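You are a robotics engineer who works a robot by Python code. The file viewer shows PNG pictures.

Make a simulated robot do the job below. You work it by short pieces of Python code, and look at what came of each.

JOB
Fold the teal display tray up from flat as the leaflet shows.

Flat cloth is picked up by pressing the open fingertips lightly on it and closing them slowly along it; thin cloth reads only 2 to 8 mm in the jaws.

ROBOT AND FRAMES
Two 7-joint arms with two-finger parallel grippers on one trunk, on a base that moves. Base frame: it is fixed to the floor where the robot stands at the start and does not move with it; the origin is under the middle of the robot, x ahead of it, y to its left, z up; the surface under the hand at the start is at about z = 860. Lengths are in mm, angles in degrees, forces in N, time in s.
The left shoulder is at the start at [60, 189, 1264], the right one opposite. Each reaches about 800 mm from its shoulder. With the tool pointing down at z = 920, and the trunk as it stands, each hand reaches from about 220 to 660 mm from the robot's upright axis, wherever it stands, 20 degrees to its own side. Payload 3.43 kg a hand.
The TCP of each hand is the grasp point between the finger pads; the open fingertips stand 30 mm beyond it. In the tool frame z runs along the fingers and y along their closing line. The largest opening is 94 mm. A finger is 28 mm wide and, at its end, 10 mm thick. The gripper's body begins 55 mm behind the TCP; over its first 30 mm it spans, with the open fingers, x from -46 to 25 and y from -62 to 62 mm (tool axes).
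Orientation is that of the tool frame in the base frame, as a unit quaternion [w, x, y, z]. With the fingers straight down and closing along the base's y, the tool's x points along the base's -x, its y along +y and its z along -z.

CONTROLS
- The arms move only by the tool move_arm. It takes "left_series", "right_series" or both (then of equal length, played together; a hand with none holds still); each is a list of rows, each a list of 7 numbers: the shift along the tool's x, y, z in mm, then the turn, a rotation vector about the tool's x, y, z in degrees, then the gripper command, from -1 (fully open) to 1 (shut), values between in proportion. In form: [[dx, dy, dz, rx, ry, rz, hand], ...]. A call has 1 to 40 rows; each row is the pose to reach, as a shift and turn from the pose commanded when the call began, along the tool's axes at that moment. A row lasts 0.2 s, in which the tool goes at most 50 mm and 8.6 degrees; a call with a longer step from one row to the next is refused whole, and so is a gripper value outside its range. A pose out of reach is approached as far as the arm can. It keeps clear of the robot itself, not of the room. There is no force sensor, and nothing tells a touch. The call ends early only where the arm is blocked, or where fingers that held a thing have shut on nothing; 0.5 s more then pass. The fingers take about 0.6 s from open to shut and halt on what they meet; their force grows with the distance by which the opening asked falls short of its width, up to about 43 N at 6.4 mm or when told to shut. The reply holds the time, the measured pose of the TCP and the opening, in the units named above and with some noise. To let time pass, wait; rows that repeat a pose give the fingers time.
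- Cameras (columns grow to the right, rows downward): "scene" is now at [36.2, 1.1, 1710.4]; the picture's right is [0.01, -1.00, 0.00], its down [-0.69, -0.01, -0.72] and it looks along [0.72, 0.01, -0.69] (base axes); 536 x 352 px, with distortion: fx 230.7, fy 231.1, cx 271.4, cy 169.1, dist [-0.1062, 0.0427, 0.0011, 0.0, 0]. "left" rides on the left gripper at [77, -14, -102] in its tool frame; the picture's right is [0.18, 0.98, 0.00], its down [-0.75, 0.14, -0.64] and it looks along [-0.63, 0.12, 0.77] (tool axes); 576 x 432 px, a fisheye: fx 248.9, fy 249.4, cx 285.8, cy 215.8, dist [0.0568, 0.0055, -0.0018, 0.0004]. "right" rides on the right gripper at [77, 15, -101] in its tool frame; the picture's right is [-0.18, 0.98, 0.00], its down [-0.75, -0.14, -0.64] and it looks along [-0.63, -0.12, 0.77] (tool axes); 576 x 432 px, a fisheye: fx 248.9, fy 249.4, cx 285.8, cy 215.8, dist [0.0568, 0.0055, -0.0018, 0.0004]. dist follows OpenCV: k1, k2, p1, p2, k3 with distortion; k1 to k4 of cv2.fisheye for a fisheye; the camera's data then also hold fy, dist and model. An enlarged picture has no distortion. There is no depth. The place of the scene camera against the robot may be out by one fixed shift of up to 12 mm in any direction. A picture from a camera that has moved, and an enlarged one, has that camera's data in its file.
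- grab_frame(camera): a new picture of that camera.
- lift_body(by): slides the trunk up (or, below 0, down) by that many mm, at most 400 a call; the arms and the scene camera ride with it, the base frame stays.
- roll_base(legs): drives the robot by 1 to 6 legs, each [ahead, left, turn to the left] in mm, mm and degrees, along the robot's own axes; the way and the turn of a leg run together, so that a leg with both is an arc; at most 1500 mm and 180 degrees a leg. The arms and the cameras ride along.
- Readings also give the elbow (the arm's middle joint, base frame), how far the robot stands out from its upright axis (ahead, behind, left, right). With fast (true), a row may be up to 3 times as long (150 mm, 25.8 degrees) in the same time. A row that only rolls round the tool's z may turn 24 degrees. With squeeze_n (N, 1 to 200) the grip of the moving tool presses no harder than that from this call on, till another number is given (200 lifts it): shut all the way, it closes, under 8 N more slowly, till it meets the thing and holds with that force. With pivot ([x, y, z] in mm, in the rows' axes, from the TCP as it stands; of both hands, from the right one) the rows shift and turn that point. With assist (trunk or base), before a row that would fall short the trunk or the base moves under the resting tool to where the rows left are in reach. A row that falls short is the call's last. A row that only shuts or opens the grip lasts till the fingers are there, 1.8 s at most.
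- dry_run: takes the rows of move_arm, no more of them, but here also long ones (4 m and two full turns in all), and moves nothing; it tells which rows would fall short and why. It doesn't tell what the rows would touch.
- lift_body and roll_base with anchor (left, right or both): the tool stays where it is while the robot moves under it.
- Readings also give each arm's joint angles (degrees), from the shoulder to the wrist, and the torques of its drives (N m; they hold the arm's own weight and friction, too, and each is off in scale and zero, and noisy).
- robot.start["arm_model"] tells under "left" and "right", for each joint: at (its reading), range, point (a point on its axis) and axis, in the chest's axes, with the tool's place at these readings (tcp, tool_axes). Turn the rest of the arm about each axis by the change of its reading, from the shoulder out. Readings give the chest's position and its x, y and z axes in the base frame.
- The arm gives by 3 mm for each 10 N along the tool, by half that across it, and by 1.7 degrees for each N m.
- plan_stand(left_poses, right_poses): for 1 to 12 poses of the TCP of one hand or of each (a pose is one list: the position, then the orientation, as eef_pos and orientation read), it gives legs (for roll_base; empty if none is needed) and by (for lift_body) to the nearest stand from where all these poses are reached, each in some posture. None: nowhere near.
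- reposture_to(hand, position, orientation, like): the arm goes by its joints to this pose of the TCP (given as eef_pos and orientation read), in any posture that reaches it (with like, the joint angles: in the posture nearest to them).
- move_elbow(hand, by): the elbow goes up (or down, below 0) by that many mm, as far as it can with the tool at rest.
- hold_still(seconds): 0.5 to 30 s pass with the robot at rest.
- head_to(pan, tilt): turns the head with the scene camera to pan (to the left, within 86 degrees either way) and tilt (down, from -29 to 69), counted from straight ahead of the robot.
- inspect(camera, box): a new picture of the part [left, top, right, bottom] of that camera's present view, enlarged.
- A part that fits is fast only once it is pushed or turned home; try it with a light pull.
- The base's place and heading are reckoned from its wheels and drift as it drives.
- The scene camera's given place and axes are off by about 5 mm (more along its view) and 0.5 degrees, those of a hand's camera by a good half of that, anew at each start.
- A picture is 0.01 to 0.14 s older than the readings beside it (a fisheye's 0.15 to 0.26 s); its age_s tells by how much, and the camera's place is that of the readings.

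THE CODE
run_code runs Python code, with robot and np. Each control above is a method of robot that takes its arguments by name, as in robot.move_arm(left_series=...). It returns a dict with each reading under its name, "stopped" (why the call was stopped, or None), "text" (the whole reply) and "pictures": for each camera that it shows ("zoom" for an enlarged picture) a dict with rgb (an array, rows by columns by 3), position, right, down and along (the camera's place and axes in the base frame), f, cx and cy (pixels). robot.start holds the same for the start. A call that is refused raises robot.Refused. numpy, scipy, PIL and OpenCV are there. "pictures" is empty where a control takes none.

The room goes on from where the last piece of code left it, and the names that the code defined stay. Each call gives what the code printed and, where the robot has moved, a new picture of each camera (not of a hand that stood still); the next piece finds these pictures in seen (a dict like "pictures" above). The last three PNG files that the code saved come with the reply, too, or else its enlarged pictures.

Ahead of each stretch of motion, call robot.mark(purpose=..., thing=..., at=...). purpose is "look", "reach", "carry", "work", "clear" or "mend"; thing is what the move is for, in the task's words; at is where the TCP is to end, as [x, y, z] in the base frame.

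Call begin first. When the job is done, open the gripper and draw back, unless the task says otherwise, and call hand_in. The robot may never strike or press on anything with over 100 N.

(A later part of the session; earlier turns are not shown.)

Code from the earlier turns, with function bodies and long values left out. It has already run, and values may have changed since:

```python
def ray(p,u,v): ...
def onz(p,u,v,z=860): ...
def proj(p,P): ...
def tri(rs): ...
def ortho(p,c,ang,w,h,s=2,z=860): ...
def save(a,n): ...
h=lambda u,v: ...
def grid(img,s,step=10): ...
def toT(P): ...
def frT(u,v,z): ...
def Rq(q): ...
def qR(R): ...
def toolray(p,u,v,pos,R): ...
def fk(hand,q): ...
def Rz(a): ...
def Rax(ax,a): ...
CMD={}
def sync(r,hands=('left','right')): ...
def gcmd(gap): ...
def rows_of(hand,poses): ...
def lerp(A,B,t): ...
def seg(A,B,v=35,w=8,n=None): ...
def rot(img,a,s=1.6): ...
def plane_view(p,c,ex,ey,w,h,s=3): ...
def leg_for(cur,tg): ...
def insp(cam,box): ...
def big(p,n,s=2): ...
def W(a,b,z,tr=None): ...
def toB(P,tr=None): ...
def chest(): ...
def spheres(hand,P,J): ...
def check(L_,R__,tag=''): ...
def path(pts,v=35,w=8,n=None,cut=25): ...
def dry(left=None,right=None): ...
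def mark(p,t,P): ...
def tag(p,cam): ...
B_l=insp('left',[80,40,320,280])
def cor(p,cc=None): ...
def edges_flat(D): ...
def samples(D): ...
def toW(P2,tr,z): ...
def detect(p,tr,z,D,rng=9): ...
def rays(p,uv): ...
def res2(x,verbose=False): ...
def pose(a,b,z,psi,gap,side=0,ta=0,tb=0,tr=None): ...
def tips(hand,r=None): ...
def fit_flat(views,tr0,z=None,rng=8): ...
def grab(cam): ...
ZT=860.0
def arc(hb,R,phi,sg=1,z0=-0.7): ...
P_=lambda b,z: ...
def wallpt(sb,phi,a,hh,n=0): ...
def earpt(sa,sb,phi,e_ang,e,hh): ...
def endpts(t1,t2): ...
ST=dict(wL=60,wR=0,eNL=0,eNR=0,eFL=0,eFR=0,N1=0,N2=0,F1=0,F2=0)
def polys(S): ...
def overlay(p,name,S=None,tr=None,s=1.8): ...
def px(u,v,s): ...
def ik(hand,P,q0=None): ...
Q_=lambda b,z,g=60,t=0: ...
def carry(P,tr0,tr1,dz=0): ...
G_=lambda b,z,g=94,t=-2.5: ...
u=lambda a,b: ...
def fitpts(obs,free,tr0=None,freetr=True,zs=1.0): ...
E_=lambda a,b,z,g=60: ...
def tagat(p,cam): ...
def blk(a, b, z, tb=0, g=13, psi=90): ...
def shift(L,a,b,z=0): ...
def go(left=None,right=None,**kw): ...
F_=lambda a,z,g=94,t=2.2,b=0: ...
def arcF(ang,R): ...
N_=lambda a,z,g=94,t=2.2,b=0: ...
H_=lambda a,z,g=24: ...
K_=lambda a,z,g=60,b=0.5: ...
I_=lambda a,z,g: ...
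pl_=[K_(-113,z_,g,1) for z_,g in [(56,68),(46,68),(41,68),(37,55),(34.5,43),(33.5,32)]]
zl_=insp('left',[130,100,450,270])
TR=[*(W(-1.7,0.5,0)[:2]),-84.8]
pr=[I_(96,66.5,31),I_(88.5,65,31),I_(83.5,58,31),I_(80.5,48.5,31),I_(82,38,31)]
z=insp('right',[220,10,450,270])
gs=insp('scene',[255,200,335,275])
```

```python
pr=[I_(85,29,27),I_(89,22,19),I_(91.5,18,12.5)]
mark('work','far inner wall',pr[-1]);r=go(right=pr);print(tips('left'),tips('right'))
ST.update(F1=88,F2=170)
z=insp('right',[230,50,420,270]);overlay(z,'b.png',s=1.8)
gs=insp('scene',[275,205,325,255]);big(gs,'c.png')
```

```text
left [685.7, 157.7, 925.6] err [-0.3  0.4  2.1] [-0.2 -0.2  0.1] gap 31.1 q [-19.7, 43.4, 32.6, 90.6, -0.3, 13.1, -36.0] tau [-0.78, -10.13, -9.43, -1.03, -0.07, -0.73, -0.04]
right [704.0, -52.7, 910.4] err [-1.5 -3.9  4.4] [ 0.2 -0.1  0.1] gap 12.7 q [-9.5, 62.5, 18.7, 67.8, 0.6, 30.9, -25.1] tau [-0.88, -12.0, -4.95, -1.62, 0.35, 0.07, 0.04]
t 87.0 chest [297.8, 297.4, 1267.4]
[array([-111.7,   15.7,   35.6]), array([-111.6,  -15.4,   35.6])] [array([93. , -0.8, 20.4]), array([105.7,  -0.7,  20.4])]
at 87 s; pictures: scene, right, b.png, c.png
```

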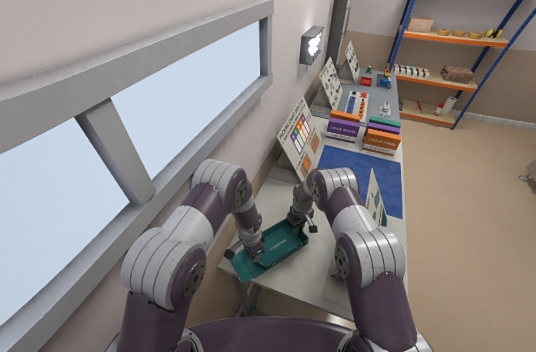

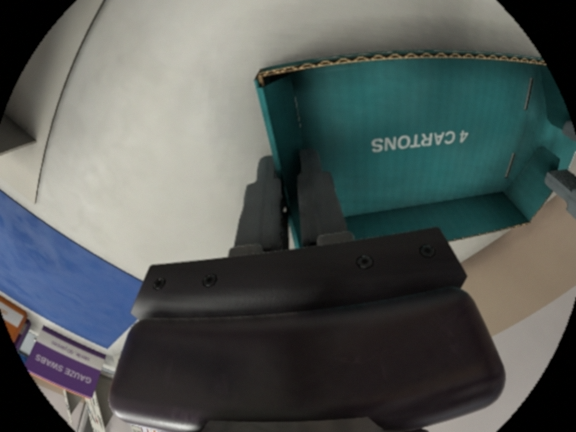

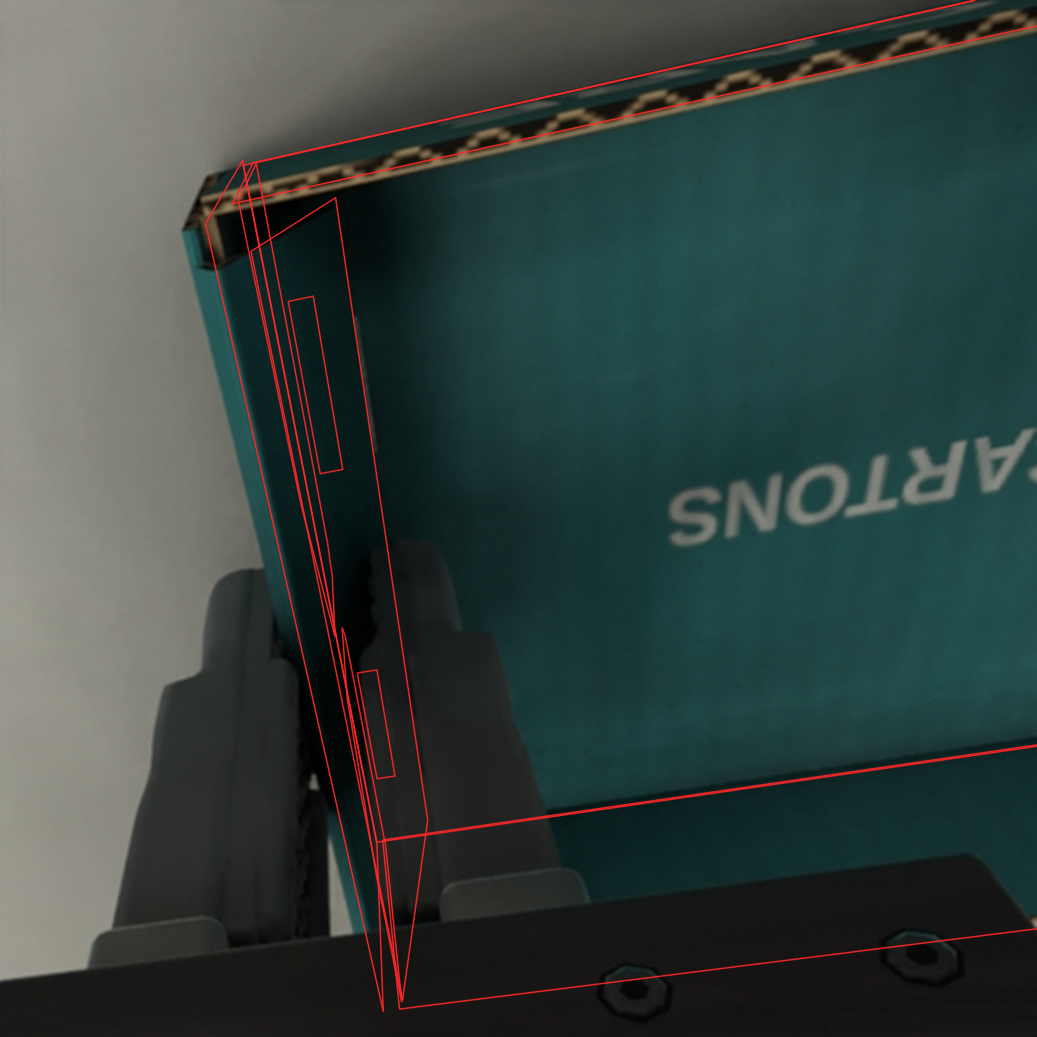

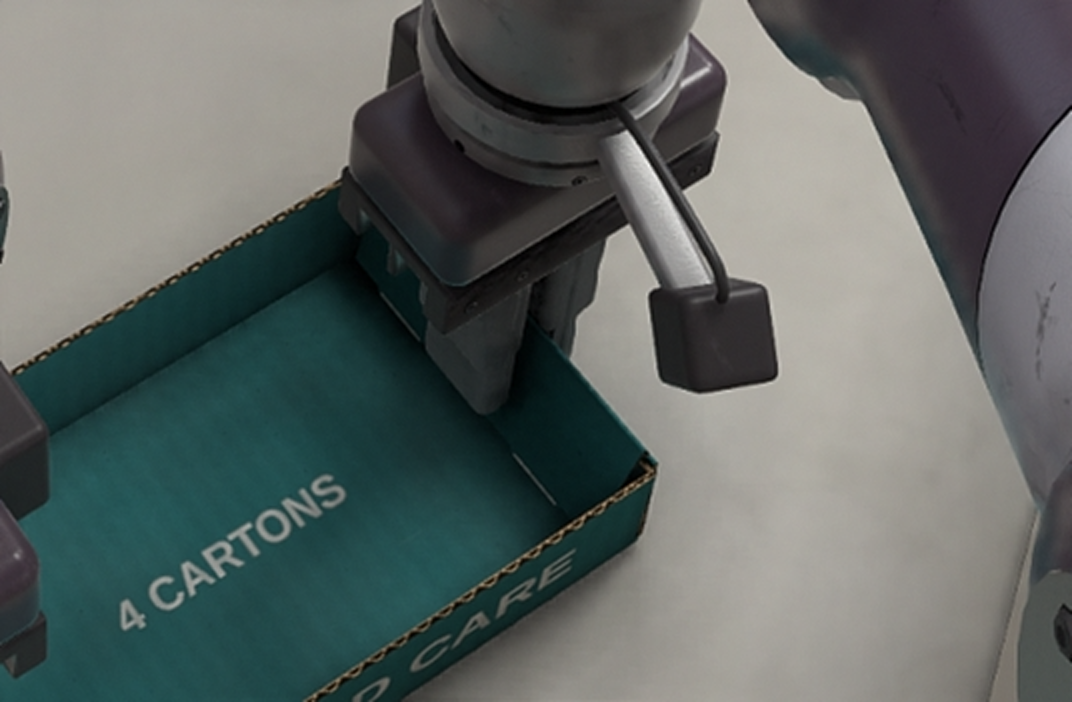

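```python
c0=CMD['right'];p1=shift([c0],0.7,0,3.5)[0]
pr=[p1,(p1[0],p1[1],1.0)]
mark('work','far inner wall',pr[-1]);r=go(right=pr,squeeze_n=30);print(tips('left'),tips('right'))
ST.update(F1=90,F2=180)
z=insp('right',[240,55,360,185]);big(z,'b.png',1.8)
gs=insp('scene',[275,205,325,255]);big(gs,'c.png')
```

```text
left [685.8, 157.9, 925.5] err [-0.2  0.6  2. ] [-0.1 -0.1  0.1] gap 30.8 q [-19.7, 43.3, 32.6, 90.8, -0.4, 13.1, -36.0] tau [-0.88, -10.3, -9.95, -1.29, -0.18, -1.17, 0.09]
right [706.1, -53.0, 911.0] err [ 0.6 -3.5  1.5] [ 0.  -0.1  0.3] gap 7.0 q [-9.4, 62.2, 18.9, 68.1, 0.2, 30.7, -24.8] tau [-1.59, -14.66, -6.19, -2.08, 0.45, 0.33, 0.08]
t 87.9 chest [298.2, 296.1, 1266.7]
[array([-111.9,   15.6,   35.5]), array([-111.8,  -15.2,   35.5])] [array([96.5,  1.3, 21. ]), array([103.5,   1.3,  21. ])]
at 88 s; pictures: scene, right, b.png, c.png
```

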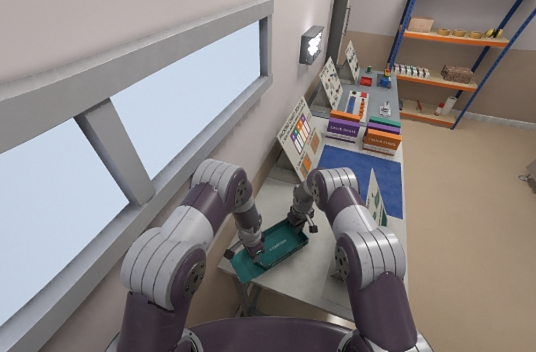

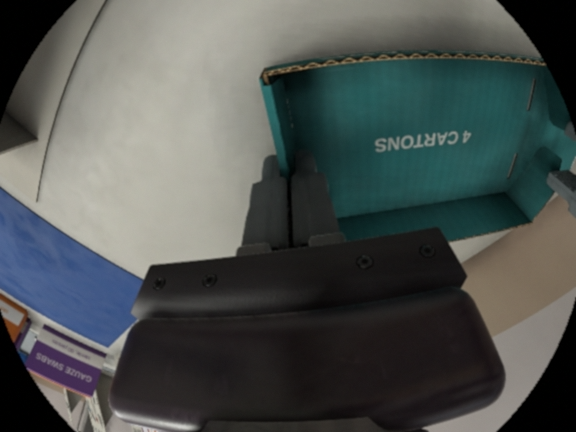

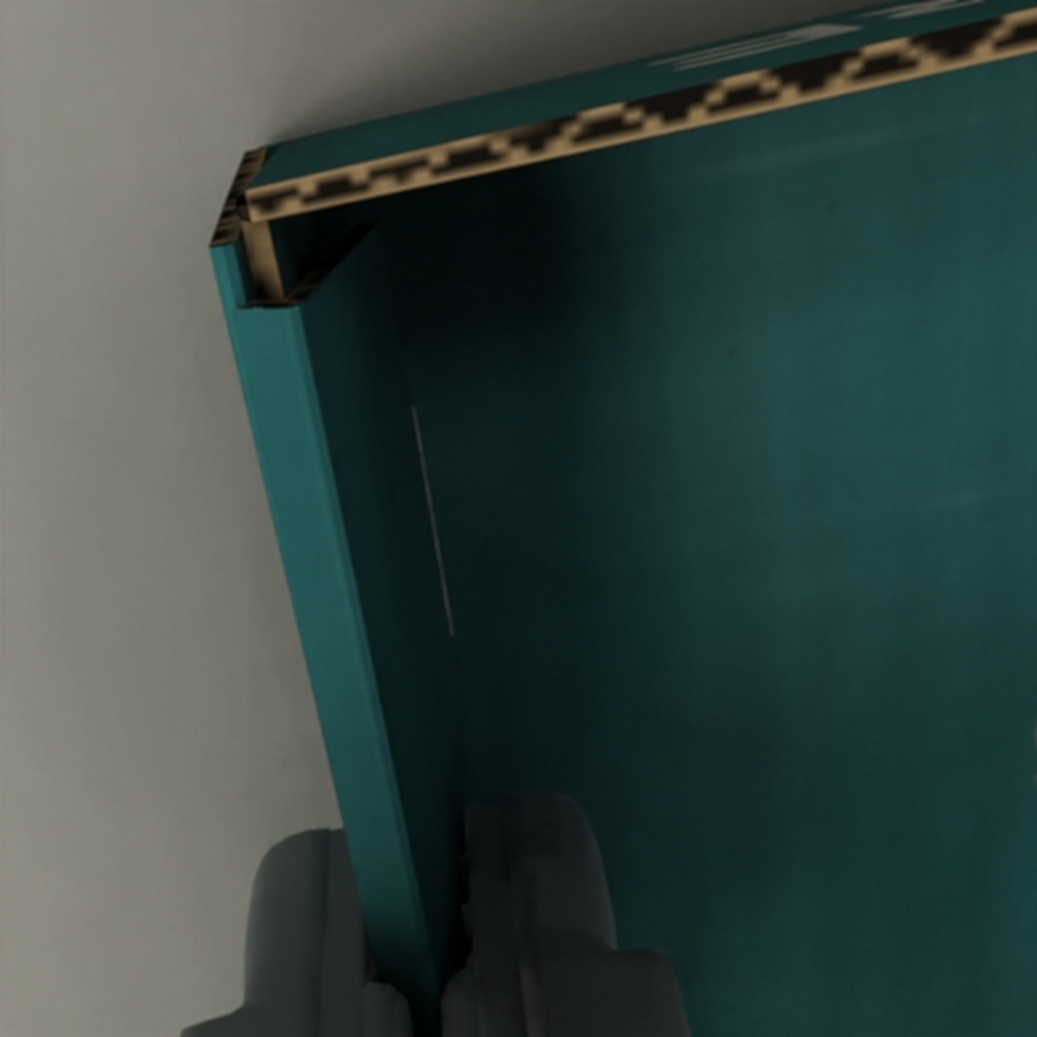

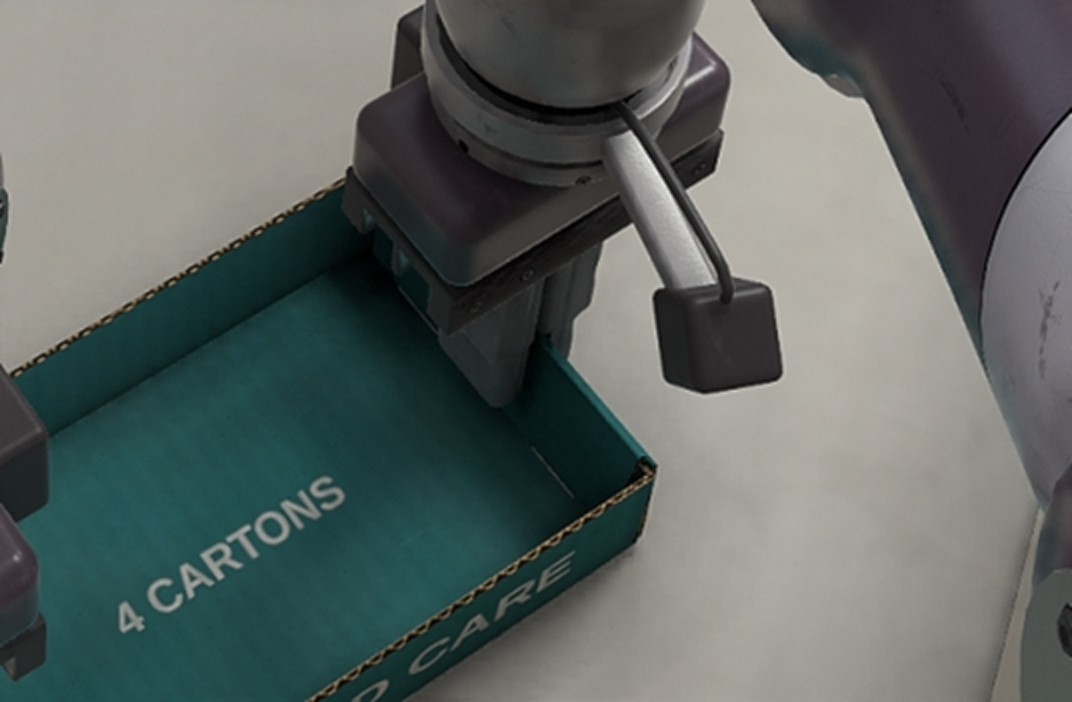

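```python
r=robot.hold_still(seconds=0.5);LAST=r;print(r['text'])
def bright(p,g=2.2):
    q=dict(p);q['rgb']=(255*(p['rgb']/255.)**(1/g*1.3)).astype(np.uint8);return q
z=insp('right',[240,55,360,185]);TRr=[*(W(2.5,0,0)[:2]),TR[2]];overlay(bright(z),'b.png',tr=TRr)
gs=insp('scene',[275,205,325,255]);overlay(bright(gs),'c.png',tr=TRr,s=2)
```

```text
time_s: 88.6
left_eef_pos: [685.7, 157.9, 925.5]
left_orientation: [0.002, 0.673, 0.739, 0.001]
left_finger_gap: 30.8
left_joint angles: [-19.7, 43.3, 32.6, 90.8, -0.6, 13.0, -35.8]
left_joint torques: [-1.23, -10.48, -10.01, -1.48, -0.05, -1.07, -0.01]
left_elbow: [621.1, 232.9, 1388.3]
right_eef_pos: [706.2, -52.9, 910.7]
right_orientation: [0.001, -0.049, 0.999, -0.004]
right_finger_gap: 6.5
right_joint angles: [-9.7, 62.2, 19.0, 68.1, -0.7, 30.3, -23.9]
right_joint torques: [-2.32, -13.94, -6.31, -2.41, 0.75, 0.38, 0.07]
right_elbow: [544.1, 3.8, 1332.3]
trunk travel left (down, up): [-839.0, 151.0]
robot x, y, heading: [298.7, 294.5, -28.7]
stands out: [574.0, 264.0, 272.0, 265.0]
chest position: [298.0, 295.9, 1266.8]
chest axes: [[0.8774, -0.4798, -0.0017], [0.4798, 0.8774, 0.0005], [0.0013, -0.0013, 1.0]]
head pan, tilt: [0.5, 43.5]
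at 89 s; pictures: scene, b.png, c.png
```

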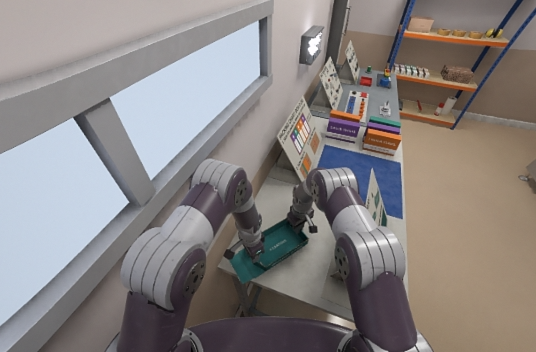

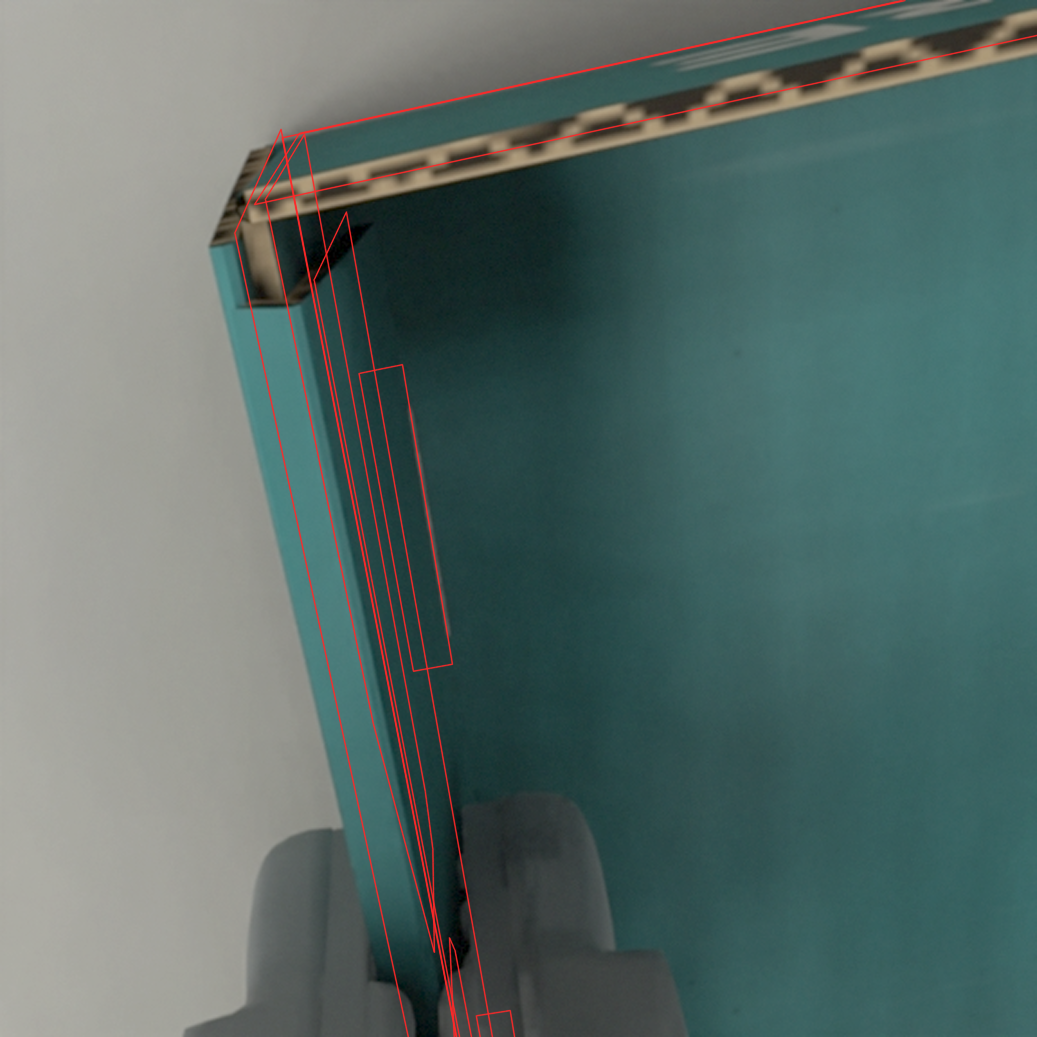

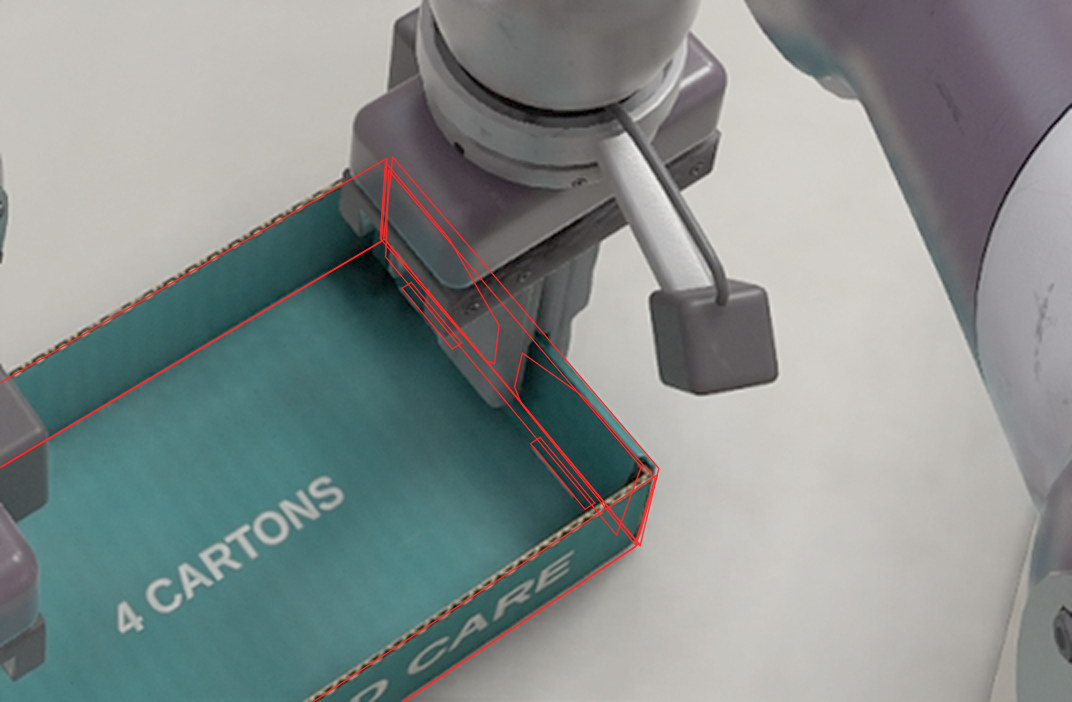

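```python
p1=shift([CMD['right']],2.5,0,0)[0]
r=go(right=[p1,p1,p1],squeeze_n=200);print(tips('left'),tips('right'))
z=insp('right',[240,55,360,185]);big(bright(z),'b.png',1.8)
gs=insp('scene',[275,205,325,255]);big(bright(gs),'c.png')
```

```text
left [685.9, 157.8, 925.6] err [-0.1  0.5  2.1] [-0.2 -0.2  0.1] gap 30.7 q [-19.7, 43.4, 32.6, 90.7, -0.2, 13.1, -36.2] tau [-0.18, -9.8, -9.41, -0.93, -0.11, -0.75, -0.05]
right [705.1, -53.8, 910.6] err [-0.7 -1.8  1.1] [-0.4 -0.2  0.1] gap 6.4 q [-9.4, 62.2, 19.0, 68.1, -0.6, 30.3, -24.0] tau [0.89, -15.3, -7.3, -3.62, -0.06, 0.06, -0.01]
t 89.9 chest [297.8, 295.8, 1266.6]
[array([-111.8,   15.7,   35.6]), array([-111.7,  -15. ,   35.6])] [array([97.7,  0.3, 20.6]), array([104.1,   0.3,  20.6])]
at 90 s; pictures: scene, b.png, c.png
```

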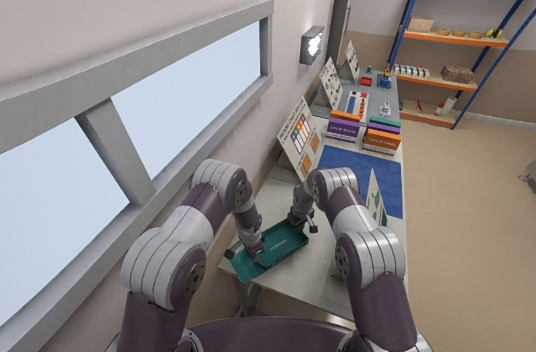

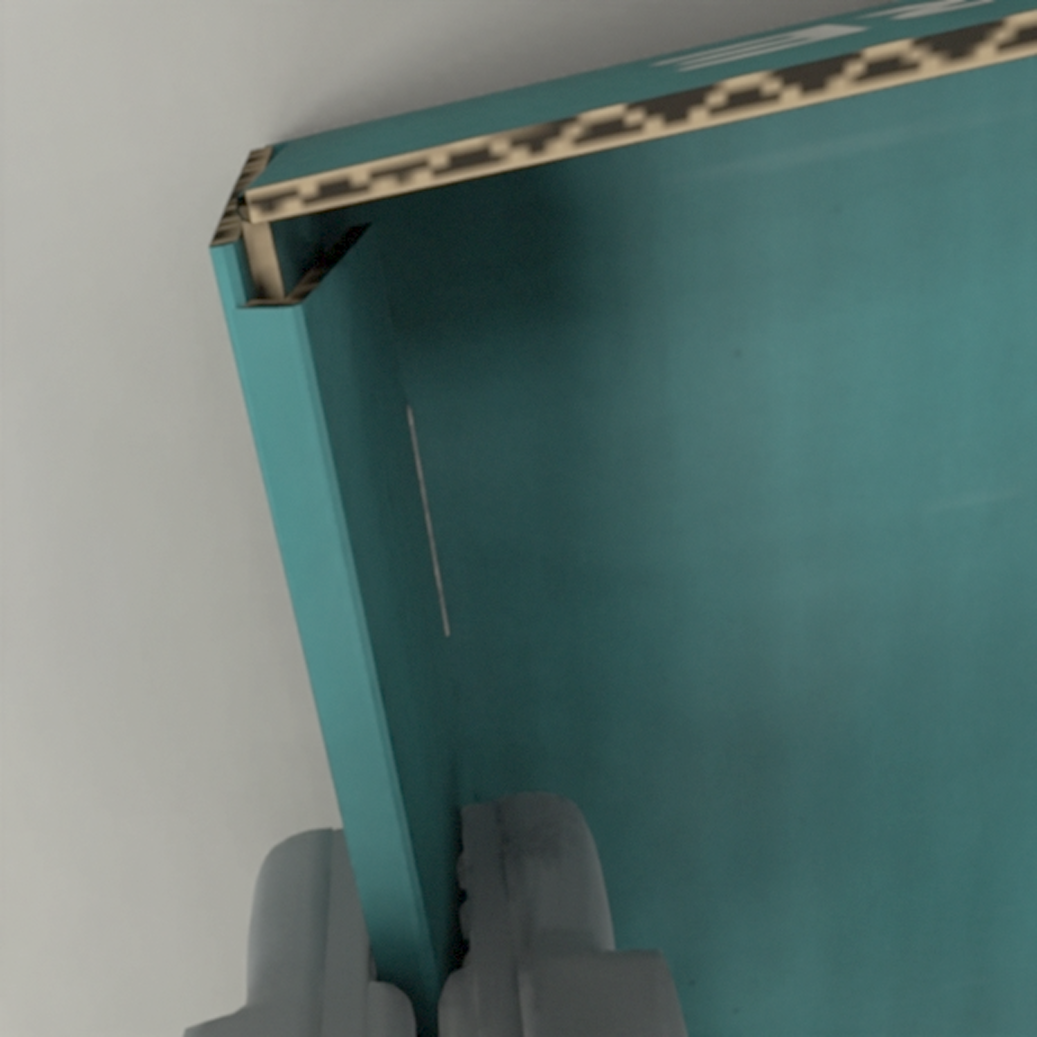

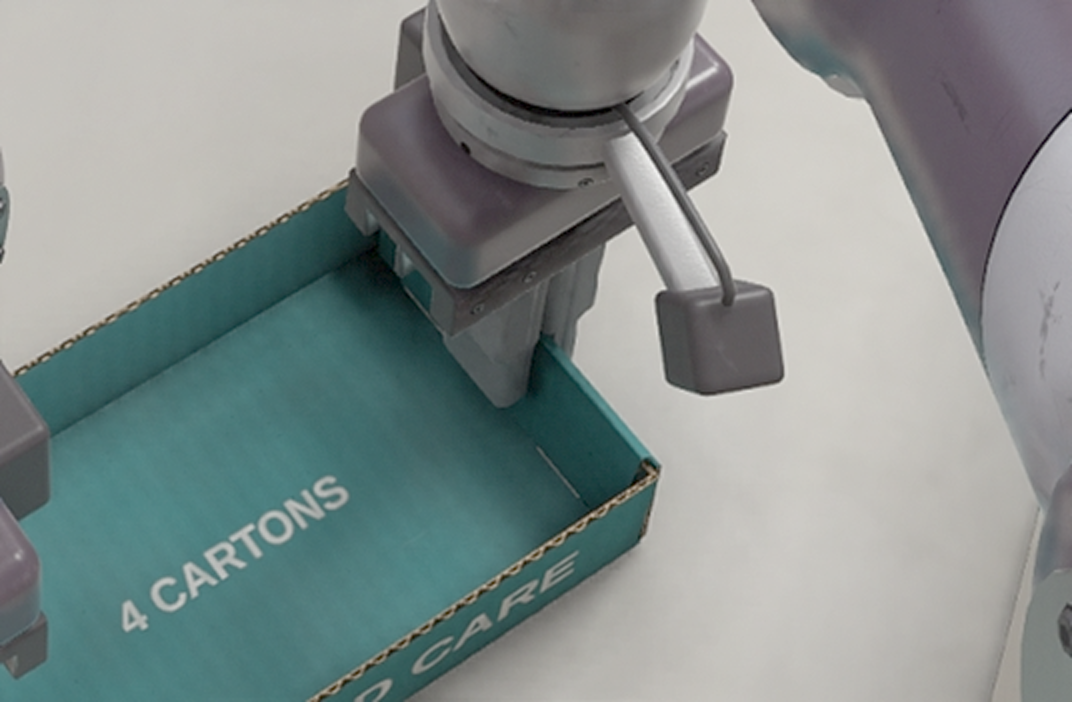

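```python
q=cor(z)
for nm,uv,zz_ in [('outer foot, outer face',(247,150),0.8),('outer foot inner face',(270,146),0.8),('inner foot',(372,224),1.8),('tab a',(409,406),1.6),('tab b',(447,636),1.6),('outer top',(211,246),45),('rim inner',(304,306),45.5),('rim outer',(225,306),45.5),('rim in2',(410,880),45.5),('rim out2',(356,880),45.5)]:
    print(nm,toB(onz(q,*u(*uv),ZT+zz_)))
save(grid(ortho(cor(B_l),W(-97,25,0,tr=[694.52,-10.08,-55.97])[:2],-55.97,60,90,12,860.5),12,5),'a.png')
save(grid(ortho(cor(B_l),W(-168,35,0,tr=[694.52,-10.08,-55.97])[:2],-55.97,70,70,14,860.5),14,5),'b.png')
z3=insp('right',[255,70,315,140]);big(bright(z3,2.6),'c.png',1.8)
```

```text
outer foot, outer face [104.4 -60.4   0.8]
outer foot inner face [102.6 -60.4   0.8]
inner foot [ 96.  -54.1   1.8]
tab a [ 95.5 -40.8   1.6]
tab b [ 95.6 -21.5   1.6]
outer top [103. -61.  45.]
rim inner [ 98.5 -57.2  45.5]
rim outer [102.9 -58.1  45.5]
rim in2 [ 99.2 -21.1  45.5]
rim out2 [102.9 -21.8  45.5]
at 90 s; pictures: a.png, b.png, c.png
```

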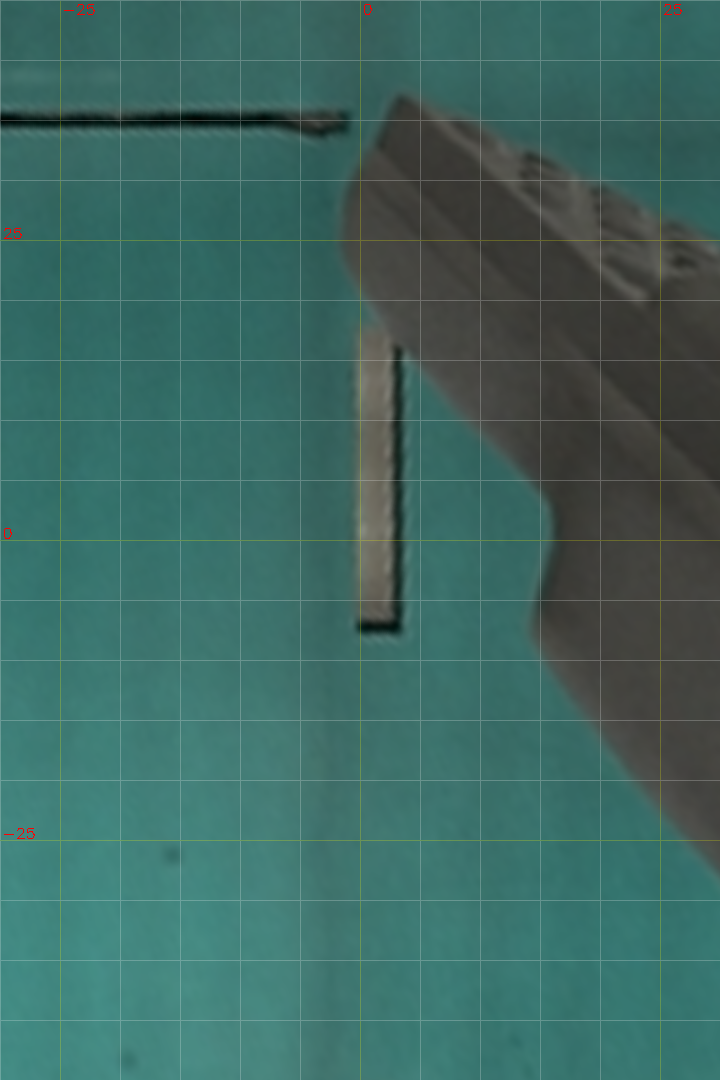

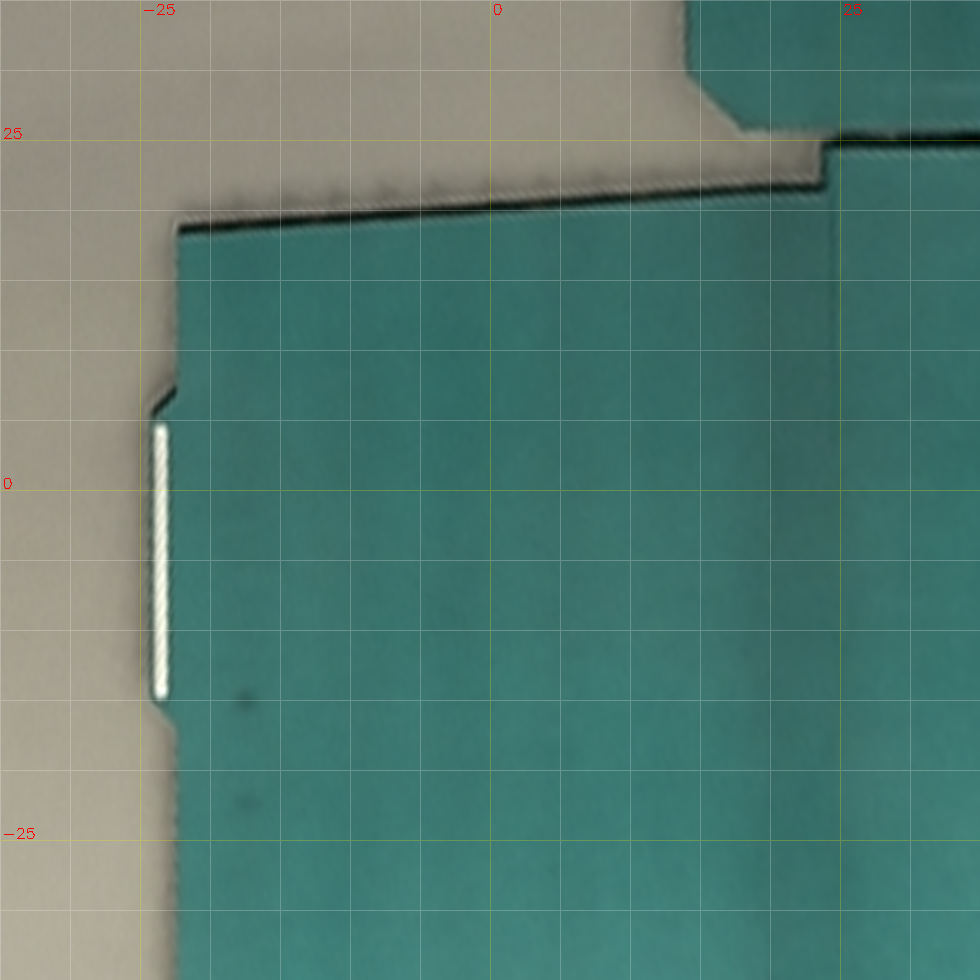

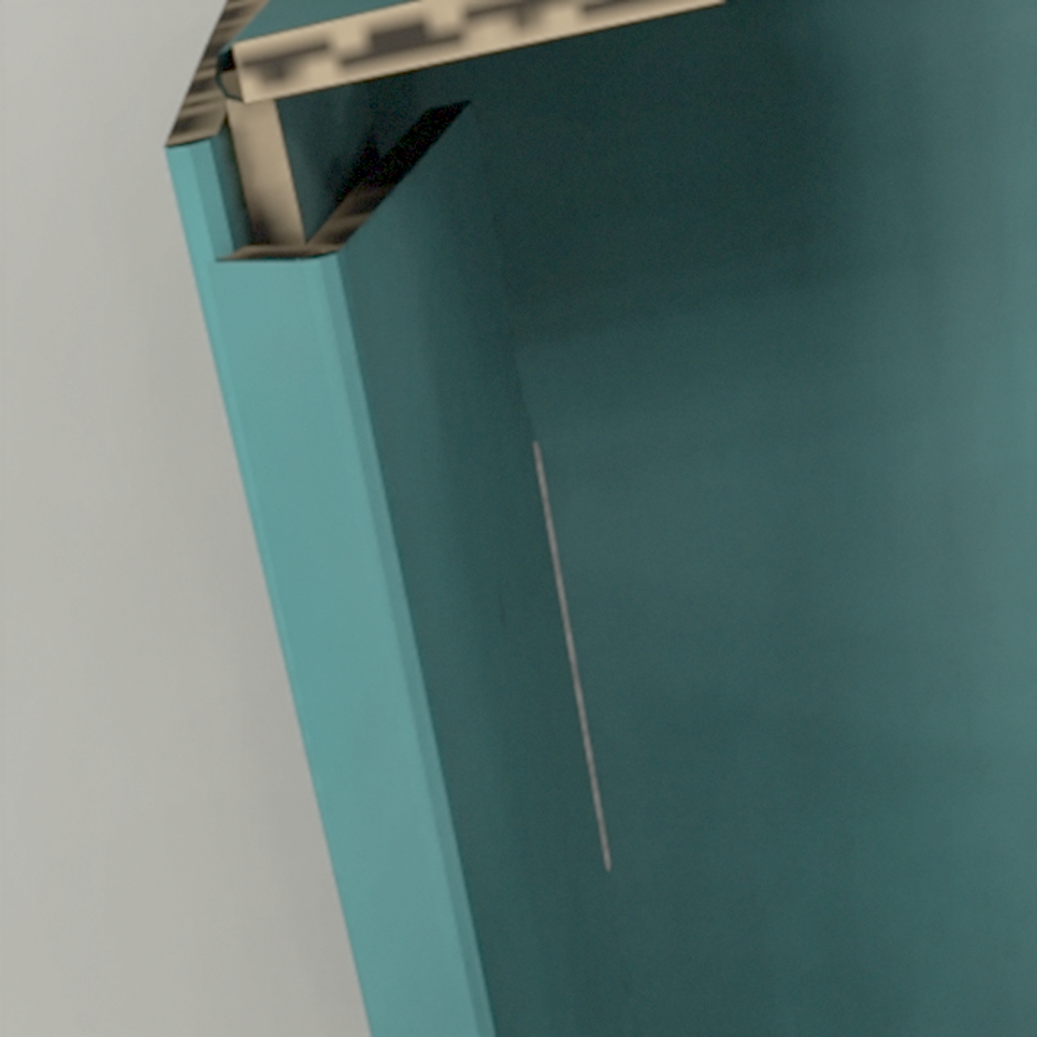

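```python
c0=CMD['right'];o=(c0[0],c0[1],gcmd(16));d=shift([o],-1.0,0,-15)[0]
r=go(right=[o,d]);z=insp('right',[240,55,360,185]);big(bright(z),'a.png',1.5)
mark('work','far inner wall',d);r=go(right=[(d[0],d[1],1.0)]*2);print(tips('left'),tips('right'))
z=insp('right',[240,55,360,185]);big(bright(z),'b.png',1.8)
gs=insp('scene',[275,205,325,255]);big(bright(gs),'c.png')
```

```text
left [686.0, 158.0, 925.1] err [-0.   0.7  1.6] [-0.2 -0.2  0.1] gap 31.1 q [-19.7, 43.4, 32.6, 90.7, -0.3, 13.0, -36.0] tau [-0.6, -10.76, -9.94, -1.22, -0.14, -0.93, 0.04]
right [705.0, -53.1, 896.4] err [-0.7 -2.1  1.9] [ 0.3  0.2 -0. ] gap 16.5 q [-9.3, 64.7, 18.7, 66.2, 0.6, 30.5, -25.2] tau [0.3, -15.64, -7.09, -3.26, -0.07, -0.09, 0.04]
t 90.9 chest [298.0, 295.6, 1266.6]
left [685.0, 158.2, 925.2] err [-1.   0.9  1.7] [-0.1 -0.2  0.1] gap 30.8 q [-19.7, 43.4, 32.6, 90.7, -0.7, 13.0, -35.6] tau [-1.3, -10.88, -10.81, -1.78, -0.02, -1.08, 0.01]
right [705.1, -53.9, 897.5] err [-0.6 -2.9  3. ] [ 0.4 -0.2  0.1] gap 9.5 q [-9.2, 64.5, 18.9, 66.4, 0.7, 29.9, -25.4] tau [-1.12, -14.52, -6.78, -2.93, 0.41, 0.15, 0.03]
t 91.9 chest [297.8, 295.3, 1266.6]
[array([-112.3,   14.9,   35.3]), array([-112.2,  -15.9,   35.1])] [array([95.8,  0.3,  7.5]), array([105.3,   0.3,   7.5])]
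at 92 s; pictures: scene, right, a.png, b.png, c.png
```

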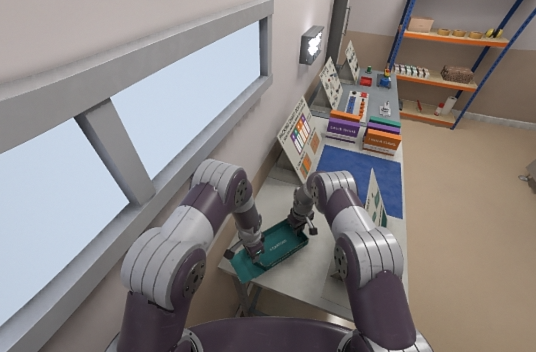

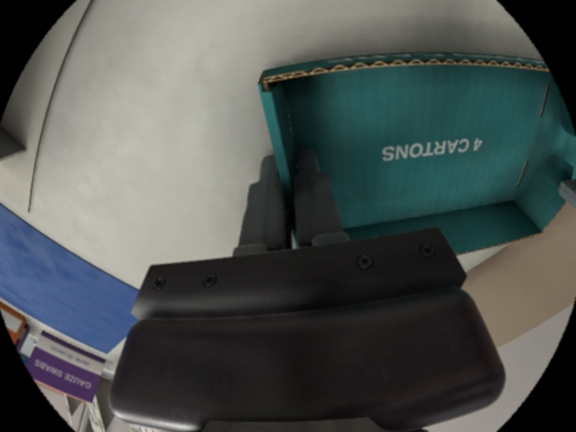

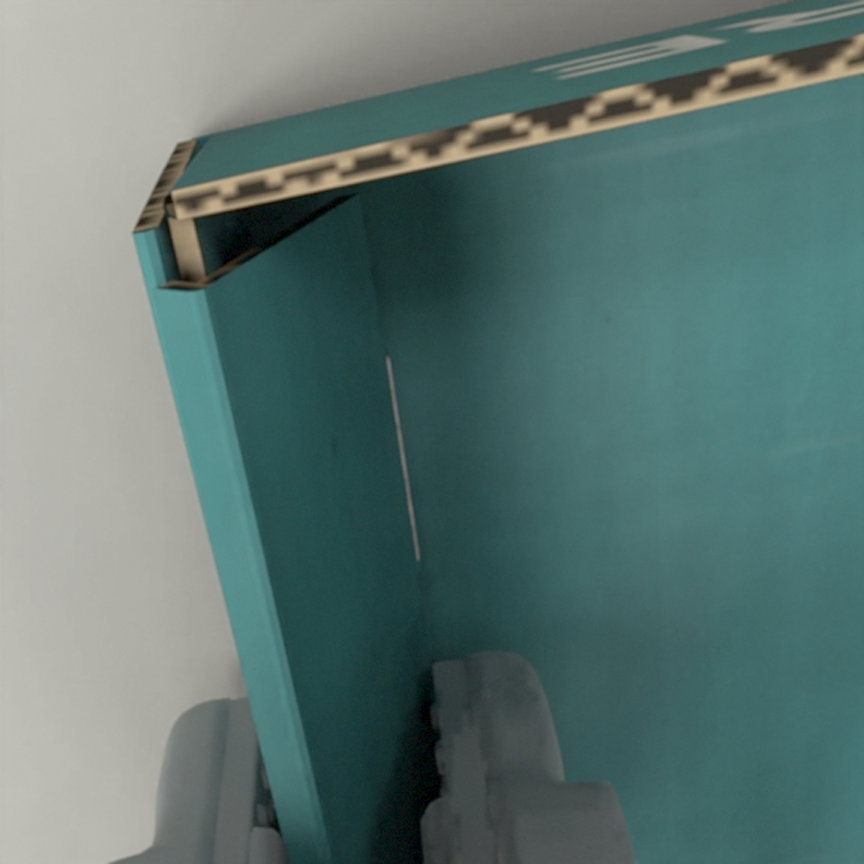

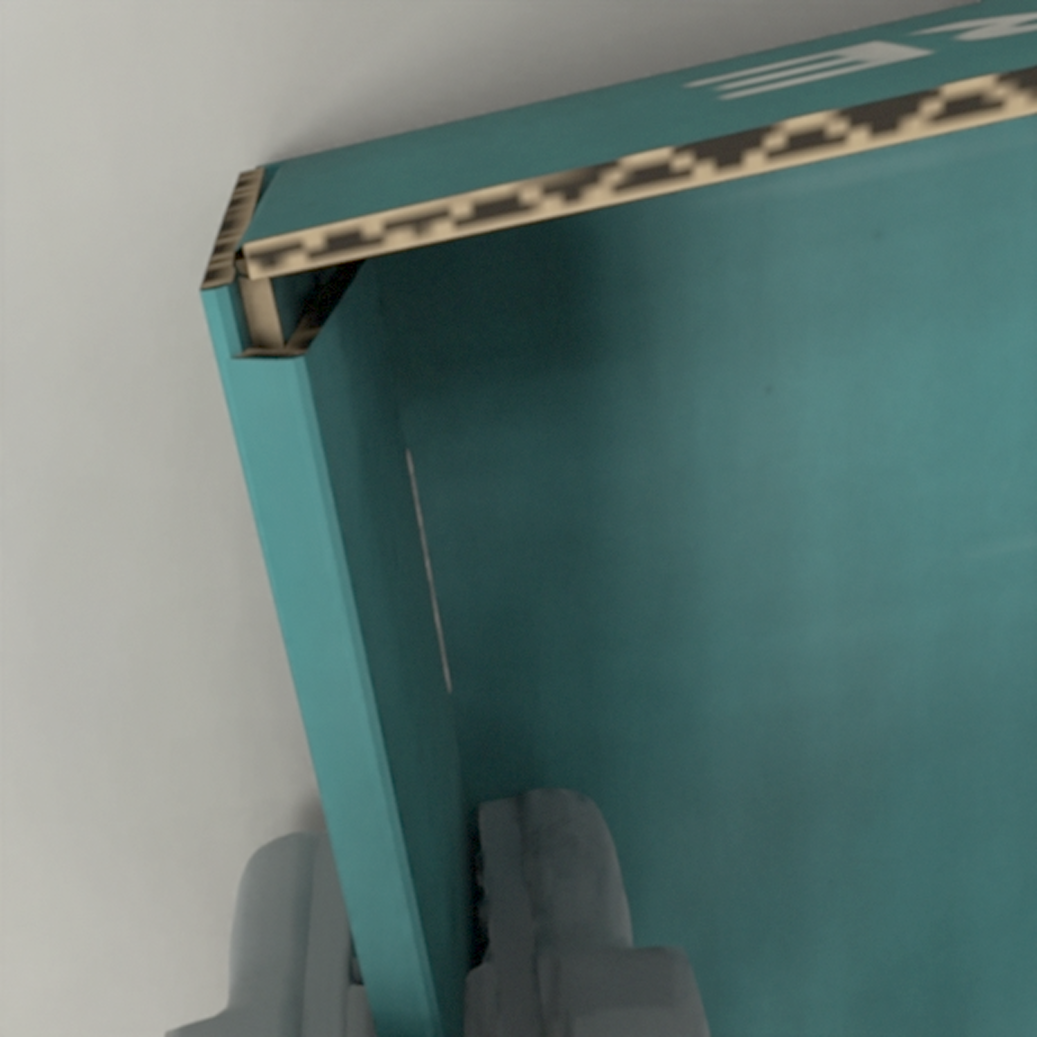

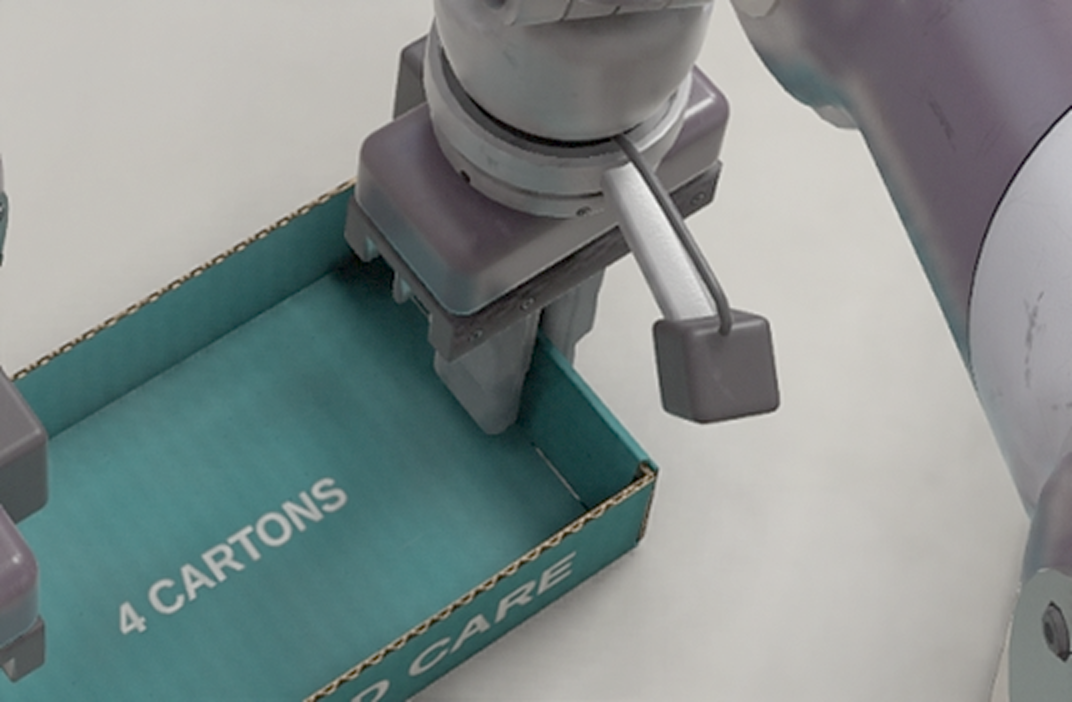

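```python
q=cor(z)
for nm,uv,zz_ in [('outer foot, outer face',(240,172),0.8),('outer foot inner face',(264,167),0.8),('tab a',(409,451),1.6),('tab b',(450,692),1.6),('outer top',(201,290),45),('rim inner',(305,356),45.5),('rim outer',(218,357),45.5)]:
    print(nm,toB(onz(q,*u(*uv),ZT+zz_)))
z3=insp('right',[255,65,305,115]);big(bright(z3,2.6),'a.png',1.6)
z4=insp('right',[255,150,345,260]);big(bright(z4,2.8),'b.png',1.8)
gs=insp('scene',[293,222,311,240]);big(bright(gs),'c.png',1.6)
```

```text
outer foot, outer face [104.1 -60.2   0.8]
outer foot inner face [102.4 -60.2   0.8]
tab a [ 95.8 -40.4   1.6]
tab b [ 95.9 -21.2   1.6]
outer top [103.  -60.8  45. ]
rim inner [ 98.6 -57.1  45.5]
rim outer [102.9 -57.9  45.5]
at 92 s; pictures: a.png, b.png, c.png
```

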